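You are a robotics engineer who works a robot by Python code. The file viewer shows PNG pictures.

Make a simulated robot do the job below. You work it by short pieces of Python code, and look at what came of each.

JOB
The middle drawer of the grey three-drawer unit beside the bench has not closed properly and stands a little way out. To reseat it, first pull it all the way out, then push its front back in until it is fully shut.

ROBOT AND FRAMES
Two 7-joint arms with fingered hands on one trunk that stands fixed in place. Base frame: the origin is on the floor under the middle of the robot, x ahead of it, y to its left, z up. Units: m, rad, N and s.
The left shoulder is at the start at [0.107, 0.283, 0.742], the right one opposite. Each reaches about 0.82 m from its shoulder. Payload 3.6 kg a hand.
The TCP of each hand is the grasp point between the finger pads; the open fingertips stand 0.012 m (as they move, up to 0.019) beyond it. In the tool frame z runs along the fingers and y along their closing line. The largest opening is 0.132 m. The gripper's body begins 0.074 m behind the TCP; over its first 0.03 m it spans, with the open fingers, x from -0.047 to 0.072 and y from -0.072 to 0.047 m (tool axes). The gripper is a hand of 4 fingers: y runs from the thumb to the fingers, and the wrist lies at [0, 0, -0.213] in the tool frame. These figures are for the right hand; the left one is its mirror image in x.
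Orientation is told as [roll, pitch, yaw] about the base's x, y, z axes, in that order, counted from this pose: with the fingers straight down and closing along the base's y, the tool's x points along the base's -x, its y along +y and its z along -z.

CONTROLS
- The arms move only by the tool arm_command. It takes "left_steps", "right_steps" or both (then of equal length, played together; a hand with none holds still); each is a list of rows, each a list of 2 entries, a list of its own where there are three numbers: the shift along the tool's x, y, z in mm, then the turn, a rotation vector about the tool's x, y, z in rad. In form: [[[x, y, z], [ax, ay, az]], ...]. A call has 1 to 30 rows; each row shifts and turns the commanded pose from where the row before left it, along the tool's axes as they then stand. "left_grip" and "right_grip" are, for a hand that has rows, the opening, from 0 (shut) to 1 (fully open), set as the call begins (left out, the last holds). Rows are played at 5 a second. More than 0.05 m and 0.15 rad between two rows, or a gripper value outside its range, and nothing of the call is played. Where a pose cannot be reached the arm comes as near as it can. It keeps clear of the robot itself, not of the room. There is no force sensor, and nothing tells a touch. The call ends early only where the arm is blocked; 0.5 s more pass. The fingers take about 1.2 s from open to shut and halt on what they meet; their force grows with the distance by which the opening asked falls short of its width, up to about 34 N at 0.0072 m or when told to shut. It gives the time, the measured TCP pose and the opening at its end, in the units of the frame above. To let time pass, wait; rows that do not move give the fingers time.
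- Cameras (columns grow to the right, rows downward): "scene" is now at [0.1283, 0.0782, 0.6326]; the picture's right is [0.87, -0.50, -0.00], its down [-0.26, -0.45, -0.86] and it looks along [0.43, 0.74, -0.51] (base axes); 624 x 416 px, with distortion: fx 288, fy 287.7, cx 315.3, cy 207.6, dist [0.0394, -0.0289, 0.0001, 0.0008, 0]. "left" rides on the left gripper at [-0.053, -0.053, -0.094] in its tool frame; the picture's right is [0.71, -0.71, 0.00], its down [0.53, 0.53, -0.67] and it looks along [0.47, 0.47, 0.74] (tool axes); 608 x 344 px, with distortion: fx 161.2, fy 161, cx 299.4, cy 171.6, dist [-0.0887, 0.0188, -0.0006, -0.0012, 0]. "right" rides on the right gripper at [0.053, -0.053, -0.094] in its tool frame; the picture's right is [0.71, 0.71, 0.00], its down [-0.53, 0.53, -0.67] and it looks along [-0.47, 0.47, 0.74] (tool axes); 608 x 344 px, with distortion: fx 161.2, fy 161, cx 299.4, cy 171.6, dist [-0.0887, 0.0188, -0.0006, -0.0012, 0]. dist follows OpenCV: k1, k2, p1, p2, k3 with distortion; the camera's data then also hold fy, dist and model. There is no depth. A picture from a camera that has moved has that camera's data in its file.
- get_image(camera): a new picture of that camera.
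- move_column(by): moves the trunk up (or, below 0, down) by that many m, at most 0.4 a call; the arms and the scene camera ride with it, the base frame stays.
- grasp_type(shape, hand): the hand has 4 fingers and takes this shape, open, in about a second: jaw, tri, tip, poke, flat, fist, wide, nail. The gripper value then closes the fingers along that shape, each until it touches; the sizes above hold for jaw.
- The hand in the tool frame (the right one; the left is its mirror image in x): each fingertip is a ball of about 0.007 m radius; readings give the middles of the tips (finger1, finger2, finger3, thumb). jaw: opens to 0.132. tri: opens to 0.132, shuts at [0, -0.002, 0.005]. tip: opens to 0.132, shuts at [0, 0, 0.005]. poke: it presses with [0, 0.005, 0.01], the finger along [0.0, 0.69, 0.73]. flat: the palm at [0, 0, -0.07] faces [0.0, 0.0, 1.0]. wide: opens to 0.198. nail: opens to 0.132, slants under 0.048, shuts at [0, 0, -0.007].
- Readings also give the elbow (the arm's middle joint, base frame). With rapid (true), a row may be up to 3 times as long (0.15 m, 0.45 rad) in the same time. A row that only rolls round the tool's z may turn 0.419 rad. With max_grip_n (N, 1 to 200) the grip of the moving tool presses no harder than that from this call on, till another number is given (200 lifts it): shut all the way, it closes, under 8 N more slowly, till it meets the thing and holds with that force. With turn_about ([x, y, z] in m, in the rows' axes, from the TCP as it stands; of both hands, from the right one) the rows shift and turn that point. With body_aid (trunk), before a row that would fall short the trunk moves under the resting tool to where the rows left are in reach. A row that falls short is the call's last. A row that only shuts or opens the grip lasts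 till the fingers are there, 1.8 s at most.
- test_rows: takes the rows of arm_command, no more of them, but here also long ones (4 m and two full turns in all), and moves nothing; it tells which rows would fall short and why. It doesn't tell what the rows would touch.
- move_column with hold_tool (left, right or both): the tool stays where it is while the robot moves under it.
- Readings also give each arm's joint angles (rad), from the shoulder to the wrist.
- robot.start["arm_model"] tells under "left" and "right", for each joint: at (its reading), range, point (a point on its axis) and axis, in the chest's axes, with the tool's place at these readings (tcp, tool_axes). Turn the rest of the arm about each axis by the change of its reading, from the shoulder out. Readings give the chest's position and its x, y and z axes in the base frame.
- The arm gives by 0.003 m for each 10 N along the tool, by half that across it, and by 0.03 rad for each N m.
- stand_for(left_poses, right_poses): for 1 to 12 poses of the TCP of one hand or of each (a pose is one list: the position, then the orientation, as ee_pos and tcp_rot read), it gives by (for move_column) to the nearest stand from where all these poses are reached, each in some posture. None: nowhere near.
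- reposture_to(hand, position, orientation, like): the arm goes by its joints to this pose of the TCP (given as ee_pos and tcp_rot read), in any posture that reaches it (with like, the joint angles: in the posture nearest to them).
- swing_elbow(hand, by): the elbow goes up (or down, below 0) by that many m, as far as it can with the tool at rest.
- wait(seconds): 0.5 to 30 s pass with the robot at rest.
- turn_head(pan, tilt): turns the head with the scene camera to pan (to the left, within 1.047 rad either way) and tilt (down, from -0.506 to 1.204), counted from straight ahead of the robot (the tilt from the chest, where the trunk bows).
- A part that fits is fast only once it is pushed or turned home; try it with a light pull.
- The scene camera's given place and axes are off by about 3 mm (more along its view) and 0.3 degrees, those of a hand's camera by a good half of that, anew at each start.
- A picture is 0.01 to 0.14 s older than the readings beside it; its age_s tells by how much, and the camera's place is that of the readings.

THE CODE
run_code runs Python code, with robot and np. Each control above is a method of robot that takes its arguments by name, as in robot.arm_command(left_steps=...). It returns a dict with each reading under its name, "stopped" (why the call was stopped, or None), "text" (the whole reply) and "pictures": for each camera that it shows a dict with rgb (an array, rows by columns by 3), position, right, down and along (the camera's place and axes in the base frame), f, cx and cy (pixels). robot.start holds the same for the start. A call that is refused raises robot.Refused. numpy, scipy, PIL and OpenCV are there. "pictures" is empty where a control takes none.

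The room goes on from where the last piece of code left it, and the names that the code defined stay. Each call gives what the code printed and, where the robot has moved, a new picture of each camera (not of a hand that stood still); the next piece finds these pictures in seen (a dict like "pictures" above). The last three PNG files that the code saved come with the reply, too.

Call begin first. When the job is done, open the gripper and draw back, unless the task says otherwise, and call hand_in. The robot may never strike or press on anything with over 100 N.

Request:
begin()

```text
The code runs in /workdir/runs/start0.
t: 0.0
left_ee_pos: [0.3095, 0.386, 0.6163]
left_tcp_rot: [0.0, 0.002, -0.001]
left_grip_width: 0.1321
left_shape: jaw
left_fingertips: [[-0.0728, 0.0004, 0.0049], [0.0001, 0.0734, 0.0048], [0.0732, -0.0002, 0.0043], [-0.0002, -0.0734, 0.0048]]
left_joint angles: [-0.106, 1.569, 0.956, 2.505, 1.915, -1.798, 2.519]
left_elbow: [0.1239, 0.5943, 0.7567]
right_ee_pos: [0.4173, 0.0156, 0.6159]
right_tcp_rot: [0.0, 0.001, 0.0]
right_grip_width: 0.1318
right_shape: jaw
right_fingertips: [[0.0722, 0.0006, 0.0056], [0.0002, 0.0718, 0.0046], [-0.0725, -0.0004, 0.0042], [-0.0001, -0.073, 0.0042]]
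right_joint angles: [1.831, 0.374, -0.873, 1.834, 1.497, -2.011, 0.218]
right_elbow: [0.4441, -0.2461, 0.7128]
trunk travel left (down, up): [-0.025, 0.651]
chest position: [0.0912, 0.0003, 0.7476]
chest axes: [[0.9018, 0.0003, -0.4321], [-0.0004, 1.0, -0.0001], [0.4321, 0.0002, 0.9018]]
head pan, tilt: [1.051, 0.539]
at 0 s; pictures: scene, right, left
```

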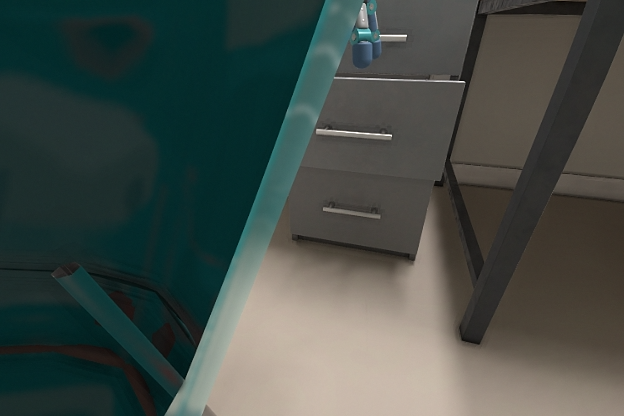

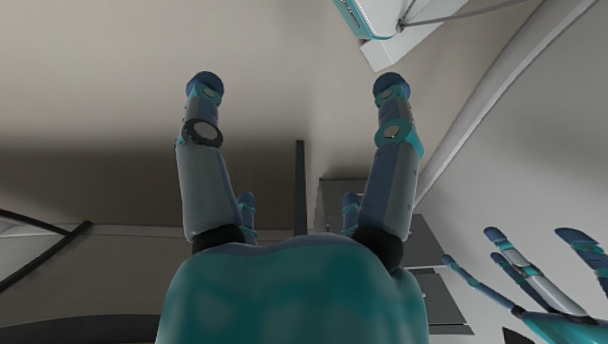

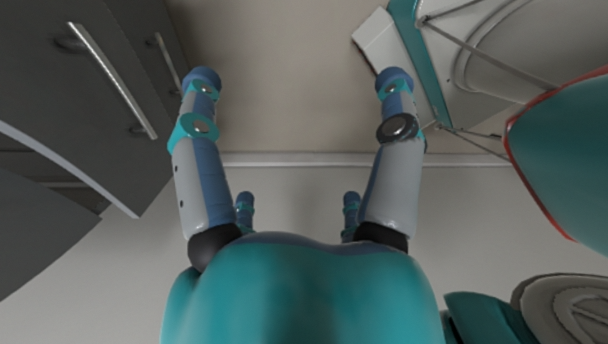

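```python
import json, cv2
from PIL import Image
s=robot.start
for k,v in s.items():
    if k not in('pictures','text'): print(k, v)
for k,p in s['pictures'].items():
    print(k,{a:b for a,b in p.items() if a!='rgb'})
    Image.fromarray(p['rgb']).resize((p['rgb'].shape[1]*2,p['rgb'].shape[0]*2),Image.LANCZOS).save(f'{k}0.png')
```

```text
stopped None
t 0.0
left_ee_pos [0.3095, 0.386, 0.6163]
left_tcp_rot [0.0, 0.002, -0.001]
left_grip_width 0.1321
left_shape jaw
left_fingertips [[-0.0728, 0.0004, 0.0049], [0.0001, 0.0734, 0.0048], [0.0732, -0.0002, 0.0043], [-0.0002, -0.0734, 0.0048]]
left_joint angles [-0.106, 1.569, 0.956, 2.505, 1.915, -1.798, 2.519]
left_elbow [0.1239, 0.5943, 0.7567]
right_ee_pos [0.4173, 0.0156, 0.6159]
right_tcp_rot [0.0, 0.001, 0.0]
right_grip_width 0.1318
right_shape jaw
right_fingertips [[0.0722, 0.0006, 0.0056], [0.0002, 0.0718, 0.0046], [-0.0725, -0.0004, 0.0042], [-0.0001, -0.073, 0.0042]]
right_joint angles [1.831, 0.374, -0.873, 1.834, 1.497, -2.011, 0.218]
right_elbow [0.4441, -0.2461, 0.7128]
trunk travel left (down, up) [-0.025, 0.651]
chest position [0.0912, 0.0003, 0.7476]
chest axes [[0.9018, 0.0003, -0.4321], [-0.0004, 1.0, -0.0001], [0.4321, 0.0002, 0.9018]]
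head pan, tilt [1.051, 0.539]
arm_model {'left': {'at': [-0.10699, 1.5694, 0.95714, 2.50472, 1.91445, -1.79839, 2.51903], 'range': [[-1.15192, 2.96706], [-0.40143, 2.56563], [-2.56563, 2.56563], [0.03491, 2.51327], [-2.86234, 2.86234], [-2.00713, 2.00713], [-3.00197, 3.00197]], 'point': [[0.0186, 0.2145, 0.0011], [0.0164, 0.2825, 0.0012], [0.0134, 0.3761, 0.0012], [0.0256, 0.595, 0.0233], [0.0787, 0.5399, 0.0824], [0.16, 0.3849, 0.1703], [0.1837, 0.3849, 0.1207]], 'axis': [[0.0004, -0.9553, -0.2956], [0.9944, 0.0316, -0.1009], [0.0317, -0.9995, -0.0002], [0.7549, 0.0241, -0.6554], [-0.4151, 0.7912, -0.4491], [-0.7324, -0.5834, -0.351], [-0.4321, -0.0001, 0.9018]], 'slides': [False, False, False, False, False, False, False], 'tcp': [0.252, 0.3849, -0.0216], 'tool_axes': [[-0.9018, -0.0004, -0.4321], [-0.0004, 1.0, -0.0001], [0.4321, 0.0001, -0.9018]]}, 'right': {'at': [1.83155, 0.37298, -0.87197, 1.83504, 1.49837, -2.0101, 0.21799], 'range': [[-1.15192, 2.96706], [-0.40143, 2.56563], [-2.56563, 2.56563], [0.03491, 2.51327], [-2.86234, 2.86234], [-2.00713, 2.00713], [-3.00197, 3.00197]], 'point': [[0.0186, -0.2146, 0.0011], [0.038, -0.2752, 0.0253], [0.1281, -0.2746, 0.0504], [0.3353, -0.2464, 0.1201], [0.3283, -0.1578, 0.1581], [0.2578, 0.0153, 0.2165], [0.2816, 0.0153, 0.1669]], 'axis': [[-0.0003, -0.9554, 0.2955], [0.2589, -0.2855, -0.9228], [0.9633, 0.0064, 0.2683], [-0.2437, -0.398, 0.8845], [-0.3601, 0.8839, 0.2985], [0.8805, 0.2163, 0.4218], [0.4321, -0.0006, -0.9018]], 'slides': [False, False, False, False, False, False, False], 'tcp': [0.3498, 0.0152, 0.0245], 'tool_axes': [[-0.9018, 0.0, -0.4321], [0.0003, 1.0, -0.0006], [0.4321, -0.0006, -0.9018]]}}
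scene {'position': array([0.1283, 0.0782, 0.6326]), 'right': array([ 0.8676, -0.4972, -0.0009]), 'down': array([-0.2566, -0.4461, -0.8574]), 'along': array([ 0.4259,  0.7442, -0.5146]), 'f': 288.0, 'cx': 315.3, 'cy': 207.6, 'fy': 287.7, 'dist': array([ 0.0394, -0.0289,  0.0001,  0.0008,  0.    ]), 'model': 'radial', 'age_s': 0.048}
right {'position': array([ 0.3665, -0.037 ,  0.7087]), 'right': array([-7.074e-01,  7.068e-01, -3.000e-04]), 'down': array([0.5264, 0.5272, 0.667 ]), 'along': array([ 0.4716,  0.4717, -0.7451]), 'f': 161.2, 'cx': 299.4, 'cy': 171.6, 'fy': 161.0, 'dist': array([-0.0887,  0.0188, -0.0006, -0.0012,  0.    ]), 'model': 'radial', 'age_s': 0.026}
left {'position': array([0.3622, 0.3304, 0.7113]), 'right': array([-0.7068, -0.7074,  0.0011]), 'down': array([-0.5249,  0.5254,  0.6697]), 'along': array([-0.4743,  0.4728, -0.7426]), 'f': 161.2, 'cx': 299.4, 'cy': 171.6, 'fy': 161.0, 'dist': array([-0.0887,  0.0188, -0.0006, -0.0012,  0.    ]), 'model': 'radial', 'age_s': 0.047}
at 0 s; pictures: scene0.png, right0.png, left0.png
```

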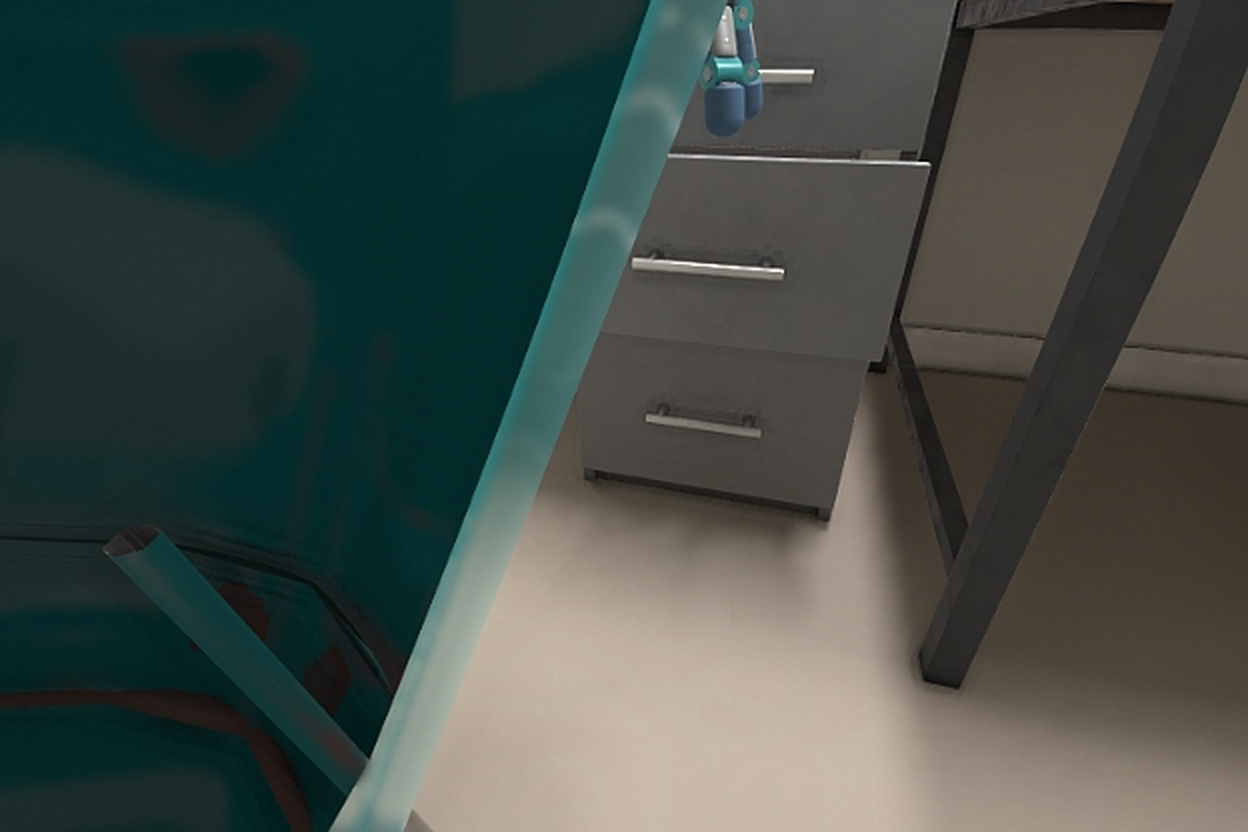

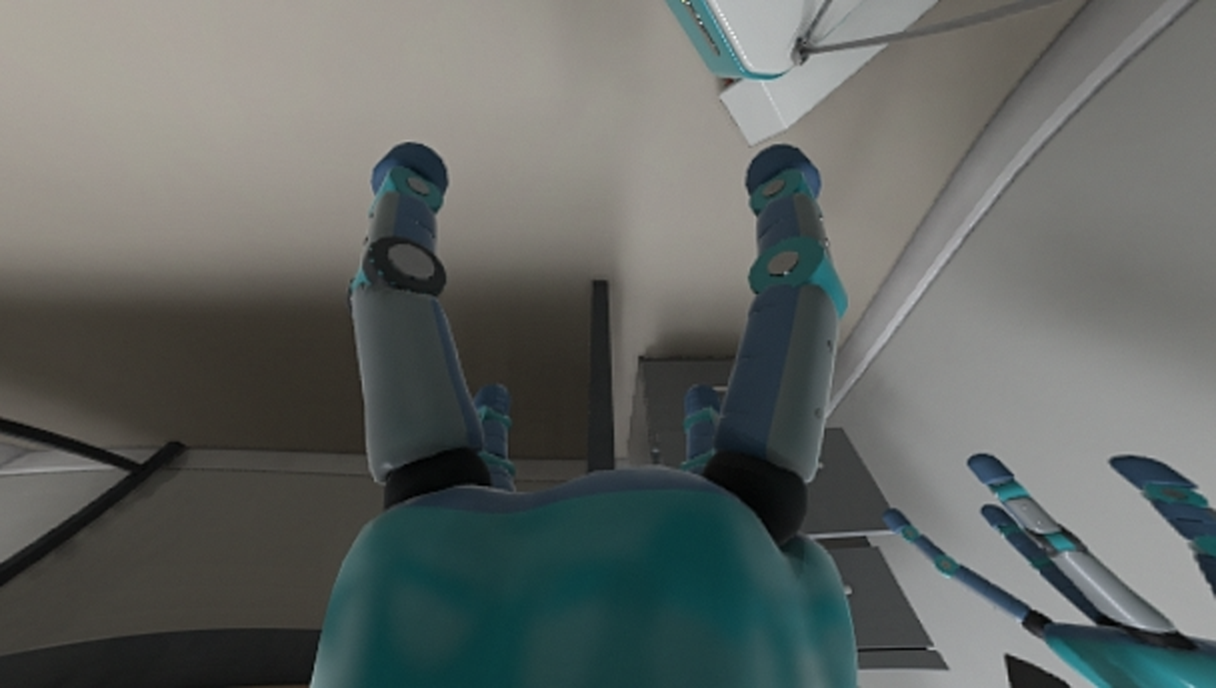

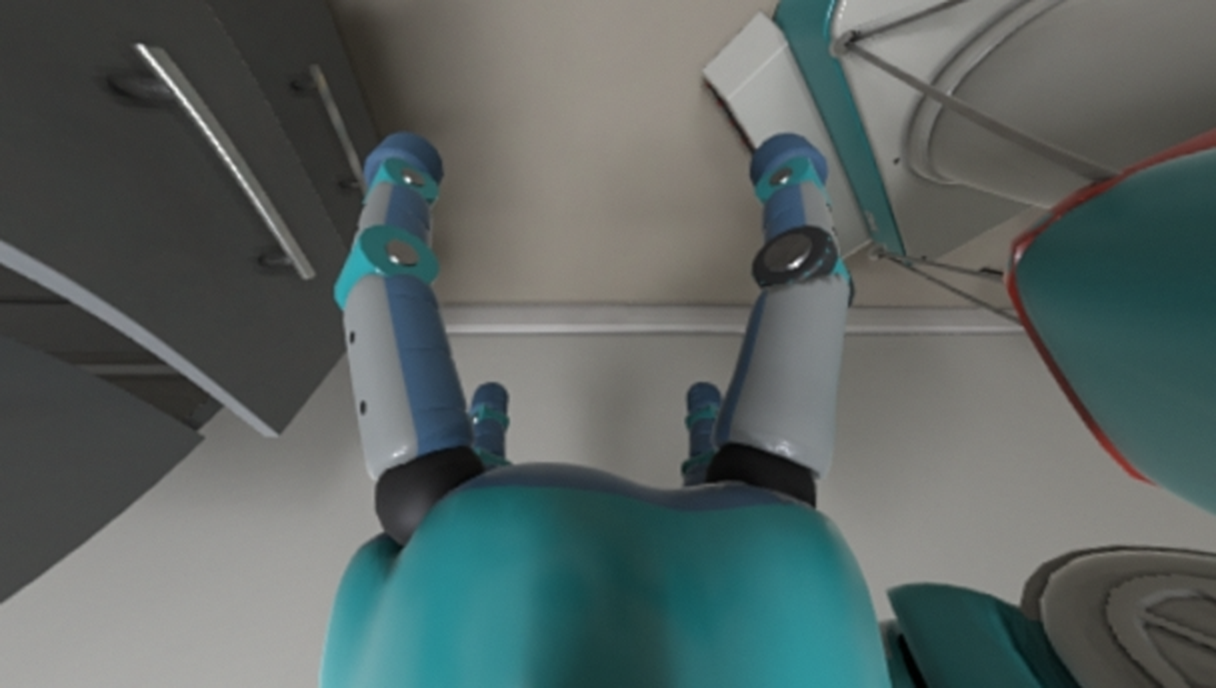

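```python
from scipy.spatial.transform import Rotation as Rot
def ray(p,uv):
    K=np.array([[p['f'],0,p['cx']],[0,p['fy'],p['cy']],[0,0,1]])
    n=cv2.undistortPointsIter(np.array([[uv]],float),K,np.array(p['dist'],float),None,None,(cv2.TERM_CRITERIA_COUNT|cv2.TERM_CRITERIA_EPS,100,1e-9))[0,0]
    d=n[0]*np.array(p['right'])+n[1]*np.array(p['down'])+np.array(p['along'])
    return np.array(p['position']),d/np.linalg.norm(d)
def tri(*obs):
    A=np.zeros((3,3));b=np.zeros(3);rs=[ray(p,uv) for p,uv in obs]
    for o,d in rs:
        M=np.eye(3)-np.outer(d,d);A+=M;b+=M@o
    X=np.linalg.solve(A,b)
    return X,[float(np.linalg.norm(np.cross(X-o,d))) for o,d in rs]
def onz(p,uv,z):
    o,d=ray(p,uv);return o+d*(z-o[2])/d[2]
def proj(p,X):
    X=np.atleast_2d(X)-np.array(p['position'])
    c=np.stack([X@np.array(p['right']),X@np.array(p['down']),X@np.array(p['along'])],1)
    K=np.array([[p['f'],0,p['cx']],[0,p['fy'],p['cy']],[0,0,1]])
    return cv2.projectPoints(c,np.zeros(3),np.zeros(3),K,np.array(p['dist'],float))[0][:,0]
def crop(p,box,k,name):
    x0,y0,x1,y1=box
    Image.fromarray(p['rgb'][y0:y1,x0:x1]).resize(((x1-x0)*k,(y1-y0)*k),Image.BICUBIC).save(name)
np.set_printoptions(precision=4,suppress=True)
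P0=s['pictures'];S=P0['scene'];L=P0['left'];R_=P0['right']
print('h right',tri((S,(391.5,136.5)),(L,(70,24))))
print('h left',tri((S,(316.5,131.5)),(L,(154,137))))
print('bottom h right',tri((S,(380,216)),(L,(157,33))))
for uv in [(414,260),(293,239),(470,341)]:
    print(uv,onz(S,uv,0))
print(onz(R_,(300,140),0),onz(R_,(320,178),0))
print('wall', onz(L,(230,152),0),onz(L,(370,152),0))
print('base', onz(L,(352,36),0),onz(L,(380,7),0))
```

```text
h right (array([0.5782, 0.5298, 0.4425]), [0.0013243692648904318, 0.0013243692648904617])
h left (array([0.4593, 0.6452, 0.4408]), [0.0029716567159358627, 0.0029716567159357517])
bottom h right (array([0.6279, 0.5801, 0.1942]), [0.002361506239657192, 0.002361506239657])
(414, 260) [0.7654 0.5446 0.    ]
(293, 239) [0.4724 0.8419 0.    ]
(470, 341) [0.6638 0.2711 0.    ]
[0.6619 0.2627 0.    ] [0.763  0.5382 0.    ]
wall [0.2759 0.9482 0.    ] [-0.2628  0.4094  0.    ]
base [0.2306 0.1989 0.    ] [0.2318 0.0878 0.    ]
at 0 s; pictures: none, as the robot has not moved
```

```python
r=robot.turn_head(pan=0.8,tilt=0.15)
print(r['text'])
S1=robot.get_image(camera='scene')['pictures']['scene']
crop(S1,(0,0,624,416),2,'s1.png')
```

```text
t: 1.2
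left_ee_pos: [0.3093, 0.3857, 0.6165]
left_tcp_rot: [0.0, 0.002, -0.001]
left_grip_width: 0.1321
left_shape: jaw
left_fingertips: [[-0.0728, 0.0004, 0.0049], [0.0001, 0.0734, 0.0048], [0.0732, -0.0002, 0.0043], [-0.0002, -0.0734, 0.0048]]
left_joint angles: [-0.106, 1.571, 0.956, 2.505, 1.916, -1.798, 2.52]
left_elbow: [0.1234, 0.5962, 0.7572]
right_ee_pos: [0.4172, 0.0152, 0.6161]
right_tcp_rot: [0.0, 0.001, 0.0]
right_grip_width: 0.1318
right_shape: jaw
right_fingertips: [[0.0722, 0.0006, 0.0056], [0.0002, 0.0718, 0.0046], [-0.0725, -0.0004, 0.0042], [-0.0001, -0.073, 0.0042]]
right_joint angles: [1.831, 0.374, -0.871, 1.836, 1.499, -2.011, 0.218]
right_elbow: [0.4441, -0.2461, 0.7128]
trunk travel left (down, up): [-0.025, 0.651]
chest position: [0.0912, 0.0003, 0.7476]
chest axes: [[0.9018, 0.0003, -0.4321], [-0.0004, 1.0, -0.0001], [0.4321, 0.0002, 0.9018]]
head pan, tilt: [0.798, 0.4]
cut short: leg 1
at 1 s; pictures: scene, s1.png
```

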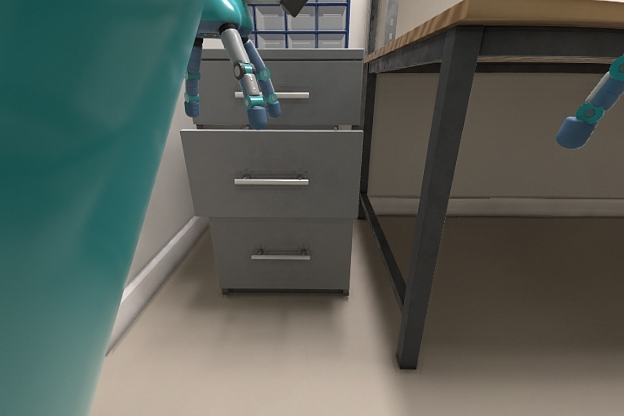

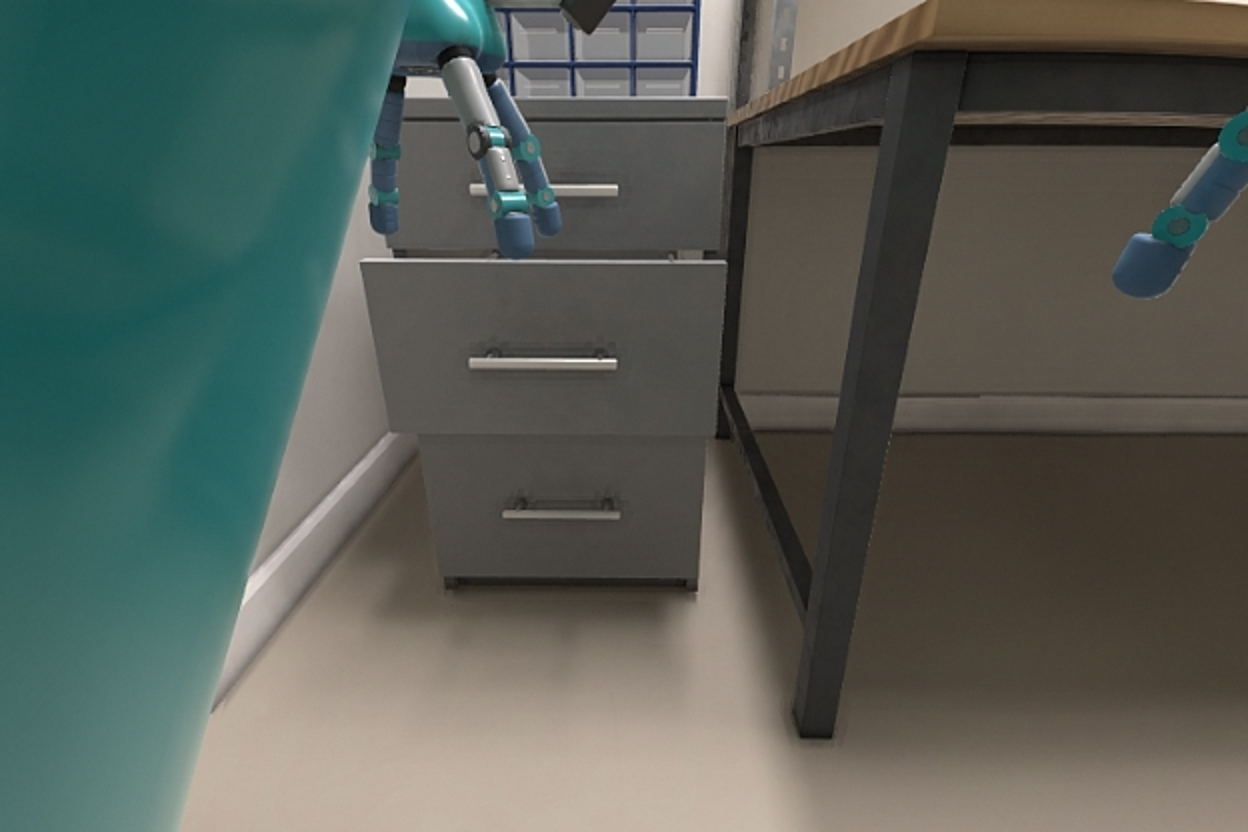

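```python
print({a:b for a,b in S1.items() if a!='rgb'})
U=np.array([1,1,0])/2**.5;V=np.array([-1,1,0])/2**.5;Z=np.array([0,0,1.])
def uvz(X): X=np.array(X);return np.array([X@U,X@V,X[2]])
def xyz(u,v,z): return u*U+v*V+z*Z
def onu(p,uv,u):
    o,d=ray(p,uv);return o+d*(u-o@U)/(d@U)
for n,a,b in [('hR',(308.3,181.5),(70,24)),('hL',(234.5,181.2),(154,137)),('front TL',(180.3,130),(139,217)),('top drawer BL',(193.5,124),(102,218)),('bhR',(310,257.3),(157,33))]:
    X,e=tri((S1,a),(L,b));print(n,uvz(X),e)
for n,a,b in [('front TL',(180.3,130),(447,266)),('top drawer BL',(193.5,124),(439,273))]:
    X,e=tri((S1,a),(R_,b));print(n,uvz(X),e)
for uv in [(222.5,295),(348.5,295),(400,369),(416,369),(107,355),(208,226),(500,216),(360,219)]:
    print(uv,uvz(onz(S1,uv,0)))
for uv in [(180.3,130),(363,130.5),(194.5,216),(358,217.5)]:
    print(uv,uvz(onu(S1,uv,0.82)))
for uv in [(363,49),(362,61),(360,124),(349,288),(221,288)]:
    print(uv,uvz(onu(S1,uv,0.90)))
crop(S1,(170,100,380,240),6,'c.png')
```

```text
{'position': array([0.1481, 0.0664, 0.6454]), 'right': array([ 0.7161, -0.698 , -0.0008]), 'down': array([-0.273 , -0.2791, -0.9206]), 'along': array([ 0.6424,  0.6595, -0.3904]), 'f': 288.0, 'cx': 315.3, 'cy': 207.6, 'fy': 287.7, 'dist': array([ 0.0394, -0.0289,  0.0001,  0.0008,  0.    ]), 'model': 'radial', 'age_s': 0.047}
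hR [ 0.7829 -0.0345  0.4429] [0.0010290186626011968, 0.001029018662601052]
hL [0.7782 0.1308 0.4432] [0.00369117499570255, 0.0036911749957024395]
front TL [0.8167 0.2523 0.5498] [0.0027580976028159262, 0.002758097602815779]
top drawer BL [0.8999 0.2552 0.5528] [0.0030019755501032833, 0.003001975550103152]
bhR [ 0.8553 -0.0347  0.1926] [0.0014952348517699632, 0.0014952348517700198]
front TL [0.8721 0.2788 0.5388] [0.00522849192466908, 0.00522849192466897]
top drawer BL [0.9078 0.26   0.5505] [0.0034464860567497246, 0.003446486056749742]
(222.5, 295) [0.9232 0.2622 0.    ]
(348.5, 295) [ 0.9272 -0.158   0.    ]
(400, 369) [ 0.6586 -0.2588  0.    ]
(416, 369) [ 0.6594 -0.298   0.    ]
(107, 355) [0.6901 0.489  0.    ]
(208, 226) [1.4332 0.4929 0.    ]
(500, 216) [ 1.5702 -1.0183  0.    ]
(360, 219) [ 1.5229 -0.274  -0.    ]
(180.3, 130) [0.82   0.256  0.5512]
(363, 130.5) [ 0.82   -0.1565  0.5512]
(194.5, 216) [0.82   0.2596 0.3372]
(358, 217.5) [ 0.82   -0.1578  0.335 ]
(363, 49) [ 0.9    -0.1561  0.7192]
(362, 61) [ 0.9    -0.1555  0.6951]
(360, 124) [ 0.9    -0.1598  0.5557]
(349, 288) [ 0.9    -0.1549  0.0503]
(221, 288) [0.9    0.254  0.0472]
at 1 s; pictures: c.png
```

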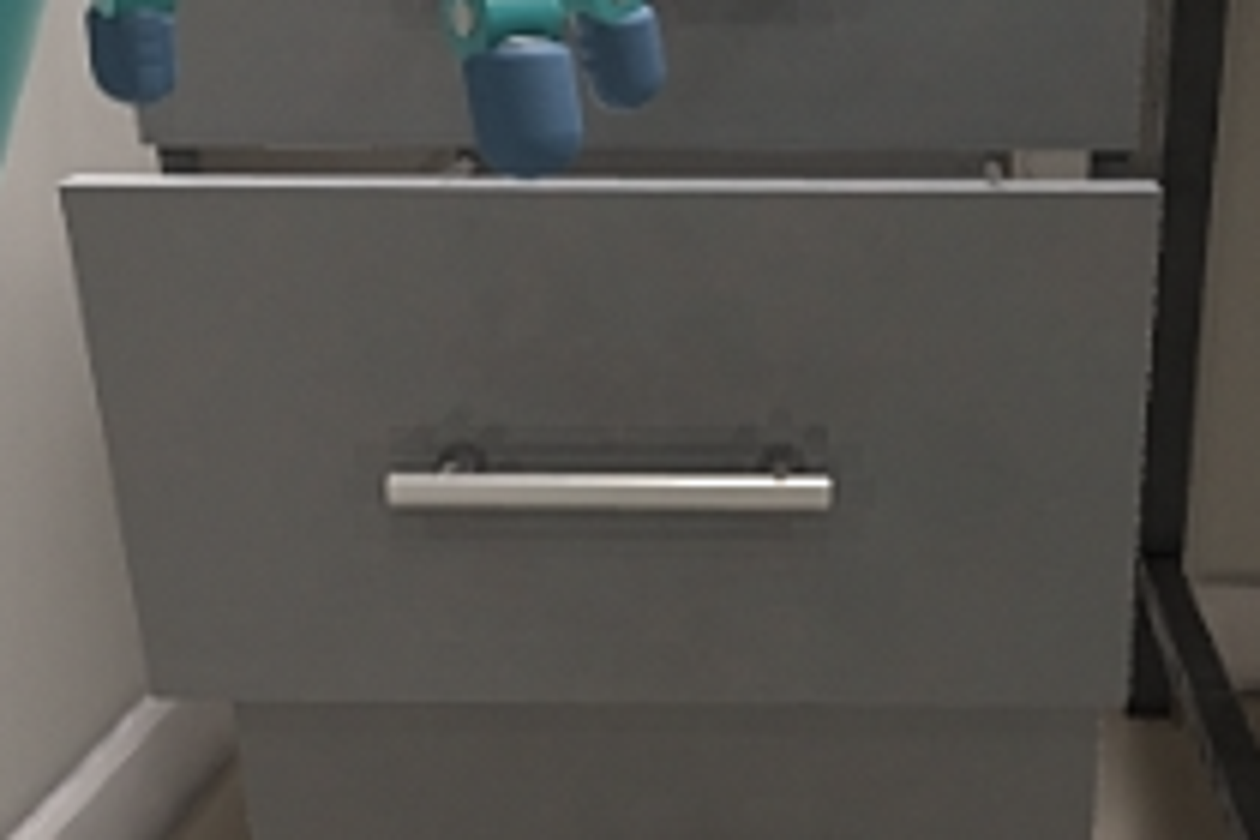

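```python
from scipy.optimize import least_squares
AM=s['arm_model']
R0=np.diag([-1.,1,-1])
def rpy2R(r): return Rot.from_euler('xyz',r).as_matrix()@R0
def R2rpy(R): return Rot.from_matrix(R@R0.T).as_euler('xyz')
def fk(q,rd,h='left'):
    m=AM[h];T=np.eye(4);pts=[]
    for i in range(7):
        a=np.array(m['axis'][i]);a=a/np.linalg.norm(a);p=np.array(m['point'][i])
        pts.append(T[:3,:3]@p+T[:3,3])
        Ri=Rot.from_rotvec(a*(q[i]-m['at'][i])).as_matrix()
        Ti=np.eye(4);Ti[:3,:3]=Ri;Ti[:3,3]=p-Ri@p;T=T@Ti
    C=np.array(rd['chest axes']).T;c=np.array(rd['chest position'])
    return C@(T[:3,:3]@np.array(m['tcp'])+T[:3,3])+c, C@T[:3,:3]@np.array(m['tool_axes']).T, np.array(pts)@C.T+c
p,Rm,pts=fk(r['left_joint angles'],r);print(p,Rm,pts, [uvz(x) for x in pts])
def ik(p,Rm,q0,rd,h='left',w=0.003):
    rg=np.array(AM[h]['range']);q0=np.clip(q0,rg[:,0]+1e-3,rg[:,1]-1e-3)
    def f(q):
        a,b,_=fk(q,rd,h)
        return np.r_[a-p,0.3*Rot.from_matrix(b@Rm.T).as_rotvec(),w*(q-q0)]
    o=least_squares(f,q0,bounds=(rg[:,0],rg[:,1]))
    return o.x,np.linalg.norm(f(o.x)[:6])
def toolR(pitch,roll,yaw=0):
    # pitch: down from horizontal; roll 0: tool y down
    uu=np.cos(yaw)*U+np.sin(yaw)*V
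    z=np.cos(pitch)*uu-np.sin(pitch)*Z; y=-np.sin(pitch)*uu-np.cos(pitch)*Z; x=np.cross(y,z)
    return np.c_[x,y,z]@Rot.from_rotvec([0,0,roll]).as_matrix()
rng=np.random.default_rng(0)
rg=np.array(AM['left']['range'])
for pitch in (0,0.4):
  for u in (0.87,0.78,0.6,0.45,0.4):
    print('pitch',pitch,'u',u)
    sols=[]
    for k in range(8):
        q0=np.array(r['left_joint angles']) if k==0 else rng.uniform(rg[:,0],rg[:,1])
        q,e=ik(xyz(u,0.049,0.443),toolR(pitch,0),q0,r)
        if e<2e-3: print('  ',k,q.round(2),'elbow',uvz(fk(q,r)[2][3]).round(3))
```

```text
[0.3088 0.3849 0.6192] [[-1.     -0.0001 -0.0013]
 [-0.      1.      0.0002]
 [ 0.0013  0.0001 -1.    ]] [[0.1084 0.2148 0.7405]
 [0.1064 0.2828 0.7416]
 [0.1038 0.3764 0.743 ]
 [0.1245 0.5953 0.7579]
 [0.1979 0.5401 0.7881]
 [0.309  0.3849 0.832 ]
 [0.3089 0.3849 0.7771]] [array([0.2285, 0.0753, 0.7405]), array([0.2752, 0.1247, 0.7416]), array([0.3395, 0.1928, 0.743 ]), array([0.5089, 0.3329, 0.7579]), array([0.5218, 0.242 , 0.7881]), array([0.4907, 0.0537, 0.832 ]), array([0.4906, 0.0538, 0.7771])]
pitch 0 u 0.87
   0 [ 0.86 -0.01  1.2   1.5   0.89 -0.17  1.89] elbow [0.37  0.012 0.454]
   1 [ 1.16  1.38 -1.64  1.51  2.79  1.41  2.56] elbow [0.584 0.194 0.683]
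   2 [ 1.71  0.29  2.57  1.49 -2.32  1.08 -2.39] elbow [ 0.503 -0.101  0.636]
   3 [ 1.34 -0.02  1.91  1.5  -2.06  0.63 -1.98] elbow [ 0.416 -0.086  0.53 ]
   5 [ 0.43  0.46  0.37  1.48 -1.1  -0.54 -1.65] elbow [0.403 0.187 0.458]
   6 [ 0.97 -0.04  1.36  1.5  -2.07  0.28 -1.55] elbow [ 0.376 -0.016  0.467]
   7 [ 0.56  0.22  0.68  1.49 -1.07 -0.28 -1.99] elbow [0.377 0.12  0.439]
pitch 0 u 0.78
   0 [ 0.75 -0.28  1.19  1.83  0.86 -0.23  1.93] elbow [ 0.282 -0.002  0.447]
   2 [ 0.54  1.31 -0.89  1.82 -0.61 -1.54 -0.92] elbow [0.535 0.267 0.63 ]
   3 [ 0.55 -0.17  0.9   1.82  2.86  0.14  0.09] elbow [0.278 0.058 0.431]
   4 [ 0.83  1.4  -1.29  1.83 -0.49 -1.64 -0.76] elbow [0.562 0.238 0.662]
   5 [ 0.21  0.91 -0.22  1.8   2.24  1.19  1.85] elbow [0.443 0.294 0.535]
   6 [ 0.62 -0.21  1.    1.82 -2.86  0.14 -0.53] elbow [0.278 0.036 0.435]
pitch 0 u 0.6
   0 [-0.08 -0.4   0.34  2.19  1.39  0.27  1.61] elbow [0.111 0.13  0.475]
   4 [-0.08  0.6  -0.34  2.19 -1.28 -1.35 -1.46] elbow [0.316 0.323 0.502]
   6 [-0.12  0.48 -0.25  2.19  1.81  1.22  1.65] elbow [0.281 0.314 0.492]
pitch 0 u 0.45
   0 [-0.62 -0.27 -0.29  2.23  0.91  0.74  2.06] elbow [0.036 0.221 0.561]
   6 [-0.63 -0.31 -0.28  2.23 -2.29 -0.7  -1.03] elbow [0.029 0.209 0.565]
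pitch 0 u 0.4
   0 [-0.72 -0.21 -0.46  2.19  0.82  0.91  2.12] elbow [0.026 0.242 0.587]
   1 [-0.68 -0.14 -0.49  2.19 -2.25 -0.97 -1.08] elbow [0.039 0.257 0.579]
   2 [-0.82 -0.4  -0.39  2.18 -2.58 -0.77 -0.78] elbow [-0.003  0.191  0.608]
   7 [-0.02  0.59 -1.11  2.22  1.42  1.97  1.64] elbow [0.304 0.31  0.49 ]
pitch 0.4 u 0.87
   0 [ 0.84  0.09  1.04  1.67 -0.16 -0.75  3.  ] elbow [0.394 0.03  0.456]
   3 [ 1.27  1.57 -1.61  1.68  0.   -1.05 -0.81] elbow [0.581 0.219 0.741]
   7 [ 1.74  1.5  -2.24  1.66  0.03 -1.04 -0.57] elbow [0.594 0.177 0.773]
pitch 0.4 u 0.78
   0 [ 0.69 -0.14  0.98  2.01 -0.16 -0.81  3.  ] elbow [0.309 0.028 0.438]
   1 [0.18 0.93 0.01 1.98 2.86 1.18 1.41] elbow [0.446 0.303 0.546]
   2 [0.33 0.29 0.46 1.99 2.82 0.97 0.64] elbow [0.345 0.188 0.44 ]
   3 [ 1.94  1.45 -2.57  1.99  0.02 -1.34 -0.4 ] elbow [0.596 0.156 0.794]
   4 [ 0.56  1.54 -0.81  2.   -0.1  -1.32 -1.01] elbow [0.549 0.278 0.699]
   5 [ 1.65 -0.15  2.16  2.01 -2.86  0.88 -1.5 ] elbow [ 0.392 -0.155  0.599]
pitch 0.4 u 0.6
   1 [ 0.85  1.43 -1.45  2.48  2.86  1.98  2.34] elbow [0.563 0.242 0.672]
   3 [ 1.07  1.43 -1.71  2.48 -0.22 -2.01 -0.69] elbow [0.577 0.218 0.686]
   4 [ 0.01 -0.4   0.38  2.45  2.67  0.74  0.3 ] elbow [0.128 0.113 0.465]
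   5 [-0.05  0.77 -0.25  2.44 -0.66 -1.52 -1.68] elbow [0.364 0.336 0.527]
   6 [ 0.85  1.43 -1.45  2.48  2.86  1.98  2.33] elbow [0.563 0.243 0.671]
   7 [-0.02  0.87 -0.32  2.44  2.5   1.59  1.54] elbow [0.39  0.338 0.542]
pitch 0.4 u 0.45
pitch 0.4 u 0.4
   0 [-0.96 -0.4  -0.54  2.48  1.39  0.49  1.52] elbow [-0.019  0.191  0.643]
   2 [-0.96 -0.4  -0.54  2.48  1.39  0.49  1.51] elbow [-0.019  0.191  0.643]
   4 [-0.44  0.31 -0.78  2.51 -1.5  -1.42 -1.69] elbow [0.161 0.335 0.538]
   7 [-0.71 -0.04 -0.62  2.49 -1.6  -0.95 -1.7 ] elbow [0.049 0.285 0.59 ]
at 1 s; pictures: none, as the robot has not moved
```

```python
rd=r
Rg=toolR(0,0)
qc=np.array(rd['left_joint angles'])
qt,e=ik(xyz(0.66,0.049,0.443),Rg,np.array([0.05,0.3,0.0,2.1,1.9,0.9,1.7]),rd);print(qt,e)
for t in np.linspace(0,1,11):
    p,Rm,pts=fk(qc+(qt-qc)*t,rd)
    print(round(t,1),'tcp',uvz(p).round(3),'z',uvz(Rm[:,2]).round(2),'elbow',uvz(pts[3]).round(3),'wrist',uvz(pts[5]).round(3))
def pose(rd,h='left'): return np.array(rd[h+'_ee_pos']),rpy2R(rd[h+'_tcp_rot'])
def rows_to(p0,Ra,p1,Rb,step=0.02,astep=0.08,n=None):
    rv=Rot.from_matrix(Ra.T@Rb).as_rotvec()
    if n is None: n=max(1,int(np.ceil(max(np.linalg.norm(p1-p0)/step,np.linalg.norm(rv)/astep))))
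    rows=[];Rc=Ra.copy()
    for i in range(n):
        rows.append([(Rc.T@(p1-p0)/n*1000).tolist(),(rv/n).tolist()]);Rc=Rc@Rot.from_rotvec(rv/n).as_matrix()
    return rows
p0,Ra=pose(rd)
rows=rows_to(p0,Ra,xyz(0.66,0.049,0.443),Rg)
print(len(rows));t=robot.test_rows(left_steps=rows);print(t['text'])
q=qc.copy()
rv=Rot.from_matrix(Ra.T@Rg).as_rotvec()
for t in np.linspace(0,1,21):
    q,e=ik(p0+(xyz(0.66,0.049,0.443)-p0)*t,Ra@Rot.from_rotvec(rv*t).as_matrix(),q,rd)
    print(round(t,2),q.round(2),round(e,4),uvz(fk(q,rd)[2][3]).round(3))
print(robot.stand_for(left_poses=[list(xyz(u,0.049,0.443))+list(R2rpy(Rg)) for u in (0.9,0.78,0.66,0.55,0.45,0.4,0.35)])['text'])
```

```text
[-0.0398  0.3327  0.0045  2.0922  1.8818  0.9343  1.5535] 9.216210652834766e-06
0.0 tcp [0.491 0.054 0.619] z [-0.  0. -1.] elbow [0.509 0.333 0.758] wrist [0.491 0.054 0.832]
0.1 tcp [0.483 0.005 0.604] z [-0.16 -0.3  -0.94] elbow [0.496 0.346 0.722] wrist [0.517 0.069 0.804]
0.2 tcp [ 0.489 -0.041  0.605] z [-0.23 -0.59 -0.78] elbow [0.48  0.355 0.686] wrist [0.537 0.084 0.77 ]
0.3 tcp [ 0.51  -0.076  0.616] z [-0.2  -0.82 -0.54] elbow [0.461 0.36  0.65 ] wrist [0.552 0.097 0.731]
0.4 tcp [ 0.544 -0.096  0.627] z [-0.07 -0.96 -0.29] elbow [0.439 0.361 0.616] wrist [0.559 0.107 0.688]
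0.5 tcp [ 0.587 -0.098  0.631] z [ 0.13 -0.99 -0.05] elbow [0.414 0.357 0.583] wrist [0.558 0.113 0.642]
0.6 tcp [ 0.63  -0.083  0.622] z [ 0.38 -0.92  0.12] elbow [0.387 0.348 0.553] wrist [0.55  0.113 0.596]
0.7 tcp [ 0.666 -0.055  0.596] z [ 0.62 -0.76  0.21] elbow [0.359 0.336 0.526] wrist [0.534 0.107 0.551]
0.8 tcp [ 0.686 -0.019  0.554] z [ 0.82 -0.53  0.21] elbow [0.33  0.319 0.502] wrist [0.511 0.094 0.509]
0.9 tcp [0.685 0.018 0.501] z [ 0.95 -0.27  0.13] elbow [0.299 0.299 0.482] wrist [0.482 0.074 0.473]
1.0 tcp [0.66  0.049 0.443] z [ 1.  0. -0.] elbow [0.269 0.276 0.467] wrist [0.447 0.049 0.443]
33
Traceback (most recent call last):
  File "code6", line 19, in <module>
    print(len(rows));t=robot.test_rows(left_steps=rows);print(t['text'])
                       ~~~~~~~~~~~~~~~^^^^^^^^^^^^^^^^^
Refused: the rows must be a list of 1 to 30 entries
at 1 s; pictures: none, as the robot has not moved
```

```python
rows=rows_to(p0,Ra,xyz(0.66,0.049,0.443),Rg,astep=0.1)
print(len(rows));t=robot.test_rows(left_steps=rows);print(t['text'])
q=qc.copy()
rv=Rot.from_matrix(Ra.T@Rg).as_rotvec();print(rv,np.linalg.norm(rv))
for t in np.linspace(0,1,21):
    q,e=ik(p0+(xyz(0.66,0.049,0.443)-p0)*t,Ra@Rot.from_rotvec(rv*t).as_matrix(),q,rd)
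    print(round(t,2),q.round(2),round(e,4),uvz(fk(q,rd)[2][3]).round(3))
print(robot.stand_for(left_poses=[[float(a) for a in list(xyz(u,0.049,0.443))+list(R2rpy(Rg))] for u in (0.9,0.78,0.66,0.55,0.45,0.4,0.35)])['text'])
```

```text
26
left hand would fall short: row 2, 3, 4, 5, 6, 7, 8, 9, 10, 11, 12, 13, 14, 15, 16, 17, 18, 19, 20, 21, 22, 23, 24, 25, 26 (row 2: joint 4 at its end (1 is at the shoulder); short by 0.004 m and 0.052 rad; another posture of the arm reaches the last pose; with body_aid the robot looks for a place from which the rows are in reach)
left fingertips at the last pose, as now bent (base frame): [[0.384, 0.556, 0.445], [0.436, 0.504, 0.372], [0.488, 0.453, 0.445], [0.436, 0.504, 0.518]]
[ 0.7303 -1.762  -1.7605] 2.5956003816981705
0.0 [-0.11  1.57  0.95  2.51  1.9  -1.79  2.51] 0.0 [0.508 0.334 0.757]
0.05 [-0.59  1.56  1.28  2.51  1.82 -1.57  2.49] 0.0017 [0.479 0.359 0.79 ]
0.1 [-0.98  1.52  1.52  2.51  1.76 -1.33  2.48] 0.0073 [0.452 0.373 0.825]
0.15 [-1.14  1.46  1.56  2.51  1.69 -1.14  2.5 ] 0.0136 [0.434 0.381 0.841]
0.2 [-1.15  1.41  1.48  2.51  1.61 -1.02  2.55] 0.0194 [0.421 0.389 0.839]
0.25 [-1.15  1.37  1.4   2.51  1.51 -0.89  2.61] 0.0246 [0.41  0.396 0.836]
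0.3 [-1.15  1.34  1.3   2.51  1.37 -0.75  2.72] 0.029 [0.402 0.402 0.832]
0.35 [-1.15  1.32  1.19  2.51  1.17 -0.62  2.89] 0.0321 [0.396 0.405 0.829]
0.4 [-1.03  1.26  1.02  2.51  0.99 -0.57  3.  ] 0.0348 [0.383 0.417 0.801]
0.45 [-0.76  1.11  0.8   2.51  0.87 -0.64  3.  ] 0.0371 [0.359 0.429 0.732]
0.5 [-0.59  0.93  0.66  2.51  0.72 -0.69  3.  ] 0.0367 [0.33  0.426 0.667]
0.55 [-0.47  0.74  0.56  2.51  0.57 -0.7   3.  ] 0.0332 [0.297 0.409 0.61 ]
0.6 [-0.39  0.56  0.49  2.51  0.42 -0.7   3.  ] 0.0264 [0.263 0.382 0.562]
0.65 [-0.32  0.39  0.44  2.51  0.28 -0.69  3.  ] 0.0166 [0.232 0.347 0.525]
0.7 [-0.26  0.22  0.42  2.51  0.17 -0.68  3.  ] 0.0044 [0.204 0.308 0.497]
0.75 [-0.2   0.08  0.41  2.47  0.09 -0.6   3.  ] 0.0 [0.182 0.267 0.479]
0.8 [-0.14 -0.06  0.43  2.41  0.02 -0.5   3.  ] 0.0 [0.166 0.225 0.466]
0.85 [-0.06 -0.19  0.47  2.34 -0.03 -0.39  3.  ] 0.0 [0.155 0.181 0.457]
0.9 [ 0.03 -0.3   0.54  2.27 -0.06 -0.28  3.  ] 0.0 [0.15  0.137 0.454]
0.95 [ 0.14 -0.4   0.63  2.19 -0.08 -0.16  3.  ] 0.0009 [0.152 0.095 0.454]
1.0 [ 0.23 -0.4   0.72  2.09 -0.02 -0.06  3.  ] 0.0176 [0.167 0.081 0.449]
by: 0.0
at 1 s; pictures: scene
```

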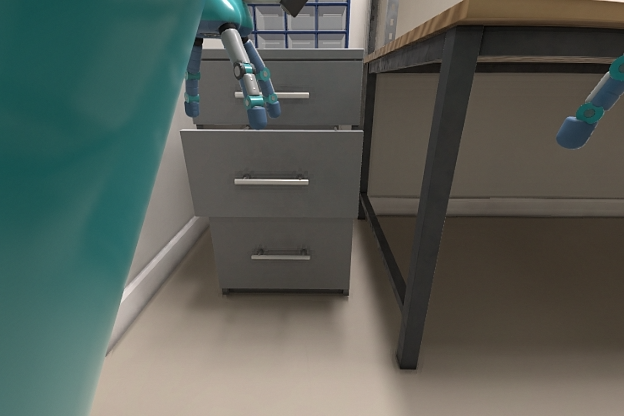

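```python
def fl(a): return [float(x) for x in a]
def show(rd,h='left'):
    p,Rm=pose(rd,h)
    print('t',rd['t'],'stopped',rd['stopped'],'tcp uvz',uvz(p),'z',uvz(Rm[:,2]).round(3),'y',uvz(Rm[:,1]).round(3),'w',rd[h+'_grip_width'],'elbow',uvz(rd[h+'_elbow']).round(3),'q',rd[h+'_joint angles'],'chest',rd['chest position'])
for t in (0.3,0.6):
    q=qc+(qt-qc)*t
    p,Rm,_=fk(q,rd)
    r=robot.reposture_to(hand='left',position=fl(p),orientation=fl(R2rpy(Rm)),like=fl(q))
    show(r); print(q)
    if r['stopped'] or np.abs(np.array(r['left_joint angles'])-q).max()>0.4: break
```

```text
t 3.0 stopped None tcp uvz [ 0.5112 -0.0764  0.6138] z [-0.198 -0.818 -0.54 ] y [ 0.468  0.406 -0.785] w 0.1321 elbow [0.461 0.359 0.648] q [-0.087, 1.196, 0.677, 2.381, 1.913, -0.983, 2.224] chest [0.0912, 0.0003, 0.7472]
[-0.0861  1.1995  0.6706  2.3812  1.9057 -0.9783  2.2301]
t 6.2 stopped None tcp uvz [ 0.6317 -0.0839  0.6206] z [ 0.376 -0.92   0.114] y [ 0.277 -0.006 -0.961] w 0.1321 elbow [0.463 0.373 0.695] q [-0.298, 1.358, 0.248, 2.25, 1.532, 0.442, 2.531] chest [0.0922, 0.0001, 0.746]
[-0.0663  0.828   0.3851  2.2573  1.8955 -0.1586  1.9401]
at 6 s; pictures: scene, left
```

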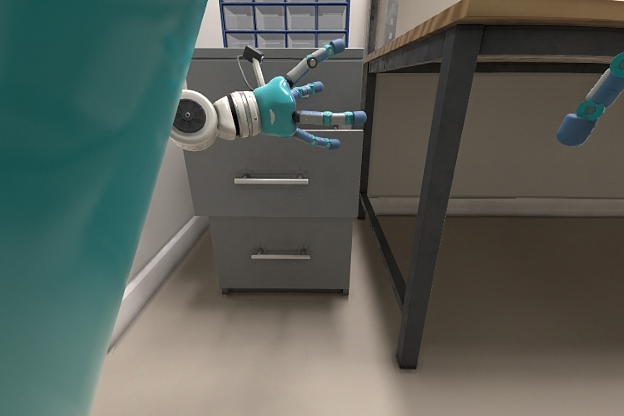

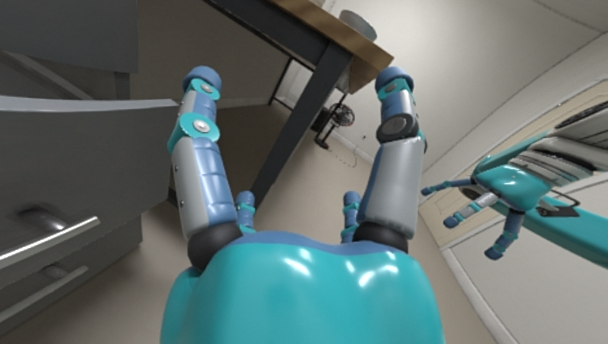

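```python
rd=r;qc=np.array(rd['left_joint angles'])
for t in np.linspace(0,1,11):
    p,Rm,pts=fk(qc+(qt-qc)*t,rd)
    print(round(t,1),'tcp',uvz(p).round(3),'z',uvz(Rm[:,2]).round(2),'elbow',uvz(pts[3]).round(3),'wrist',uvz(pts[5]).round(3))
p0,Ra=pose(rd)
rows=rows_to(p0,Ra,xyz(0.68,0.049,0.443),Rg,astep=0.08)
print(len(rows));t=robot.test_rows(left_steps=rows);print(t['text'])
```

```text
0.0 tcp [ 0.63  -0.082  0.623] z [ 0.38 -0.92  0.12] elbow [0.462 0.372 0.695] wrist [0.55  0.114 0.599]
0.1 tcp [ 0.648 -0.062  0.622] z [ 0.47 -0.86  0.19] elbow [0.445 0.378 0.668] wrist [0.547 0.121 0.582]
0.2 tcp [ 0.663 -0.042  0.616] z [ 0.57 -0.79  0.24] elbow [0.426 0.38  0.641] wrist [0.541 0.125 0.565]
0.3 tcp [ 0.675 -0.021  0.606] z [ 0.66 -0.7   0.28] elbow [0.408 0.379 0.614] wrist [0.534 0.127 0.547]
0.4 tcp [ 0.684 -0.002  0.592] z [ 0.74 -0.6   0.3 ] elbow [0.388 0.373 0.588] wrist [0.525 0.125 0.529]
0.5 tcp [0.689 0.016 0.574] z [ 0.82 -0.49  0.3 ] elbow [0.369 0.365 0.563] wrist [0.515 0.12  0.511]
0.6 tcp [0.691 0.031 0.552] z [ 0.88 -0.38  0.27] elbow [0.349 0.353 0.539] wrist [0.504 0.112 0.494]
0.7 tcp [0.689 0.042 0.527] z [ 0.93 -0.28  0.23] elbow [0.329 0.338 0.517] wrist [0.491 0.101 0.478]
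0.8 tcp [0.683 0.049 0.499] z [ 0.97 -0.17  0.17] elbow [0.309 0.319 0.497] wrist [0.477 0.086 0.463]
0.9 tcp [0.674 0.052 0.47 ] z [ 0.99 -0.08  0.09] elbow [0.289 0.299 0.48 ] wrist [0.462 0.069 0.451]
1.0 tcp [0.66  0.049 0.44 ] z [ 1. -0. -0.] elbow [0.269 0.275 0.466] wrist [0.447 0.049 0.441]
15
every row is in reach
left fingertips at the last pose, as now bent (base frame): [[0.397, 0.57, 0.444], [0.449, 0.519, 0.371], [0.5, 0.467, 0.444], [0.448, 0.519, 0.517]]
at 6 s; pictures: scene
```

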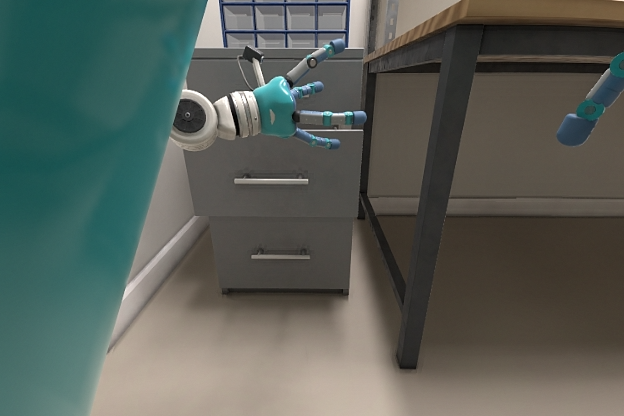

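```python
for i in range(0,15,3):
    r=robot.arm_command(left_steps=rows[i:i+3]);show(r)
    if r['stopped'] or uvz(r['left_elbow'])[1]>0.395: break
```

```text
t 7.3 stopped None tcp uvz [ 0.6393 -0.0554  0.5851] z [ 0.582 -0.804  0.123] y [ 0.229  0.017 -0.973] w 0.1321 elbow [0.434 0.38  0.65 ] q [-0.25, 1.199, 0.112, 2.292, 1.834, 0.559, 2.11] chest [0.0923, 0.0001, 0.7458]
t 8.3 stopped None tcp uvz [ 0.6486 -0.0279  0.5495] z [ 0.76  -0.64   0.112] y [ 0.176  0.038 -0.984] w 0.1321 elbow [0.41  0.372 0.608] q [-0.197, 1.07, -0.017, 2.293, 1.958, 0.744, 1.892] chest [0.0923, 0.0001, 0.7458]
t 9.2 stopped None tcp uvz [ 0.6596 -0.0023  0.5133] z [ 0.891 -0.445  0.089] y [ 0.117  0.036 -0.993] w 0.1321 elbow [0.386 0.359 0.567] q [-0.131, 0.913, -0.115, 2.241, 1.984, 0.908, 1.78] chest [0.092, 0.0, 0.7474]
t 10.3 stopped None tcp uvz [0.6673 0.0243 0.4787] z [ 0.972 -0.229  0.05 ] y [ 0.057  0.023 -0.998] w 0.1321 elbow [0.366 0.339 0.533] q [-0.066, 0.775, -0.157, 2.173, 2.009, 1.065, 1.71] chest [0.092, 0.0, 0.7475]
t 11.3 stopped None tcp uvz [0.6795 0.0503 0.4432] z [1.    0.005 0.007] y [ 0.007 -0.004 -1.   ] w 0.1321 elbow [0.346 0.306 0.496] q [0.009, 0.628, -0.154, 2.061, 2.005, 1.194, 1.681] chest [0.092, 0.0, 0.7475]
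at 11 s; pictures: scene, left
```

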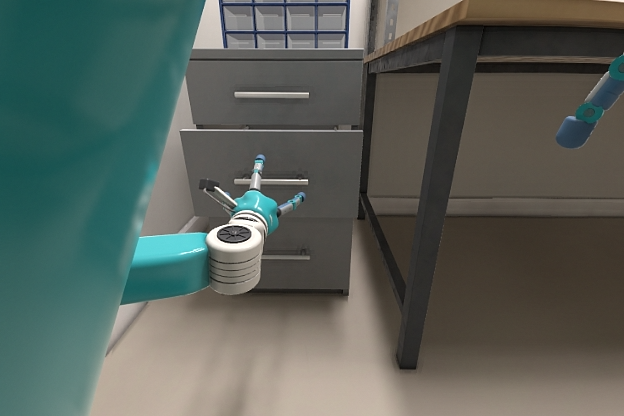

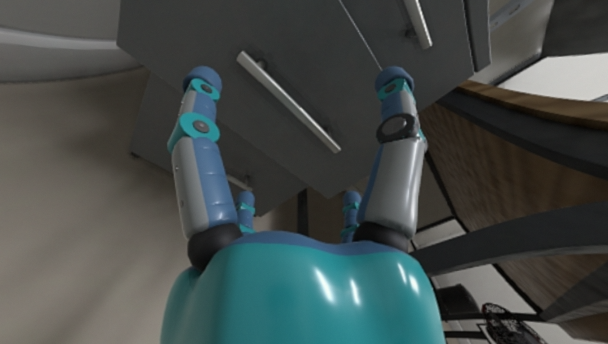

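```python
L2=seen['left'];S2=seen['scene']
crop(L2,(220,30,360,170),7,'c.png')
crop(L,(40,10,180,150),7,'c2.png')
print({a:b for a,b in L2.items() if a!='rgb'})
```

```text
{'position': array([0.3391, 0.4849, 0.4956]), 'right': array([ 0.4992, -0.4986,  0.7086]), 'down': array([-0.0924, -0.8438, -0.5285]), 'along': array([ 0.8615,  0.1984, -0.4674]), 'f': 161.2, 'cx': 299.4, 'cy': 171.6, 'fy': 161.0, 'dist': array([-0.0887,  0.0188, -0.0006, -0.0012,  0.    ]), 'model': 'radial', 'age_s': 0.028}
at 11 s; pictures: c.png, c2.png
```

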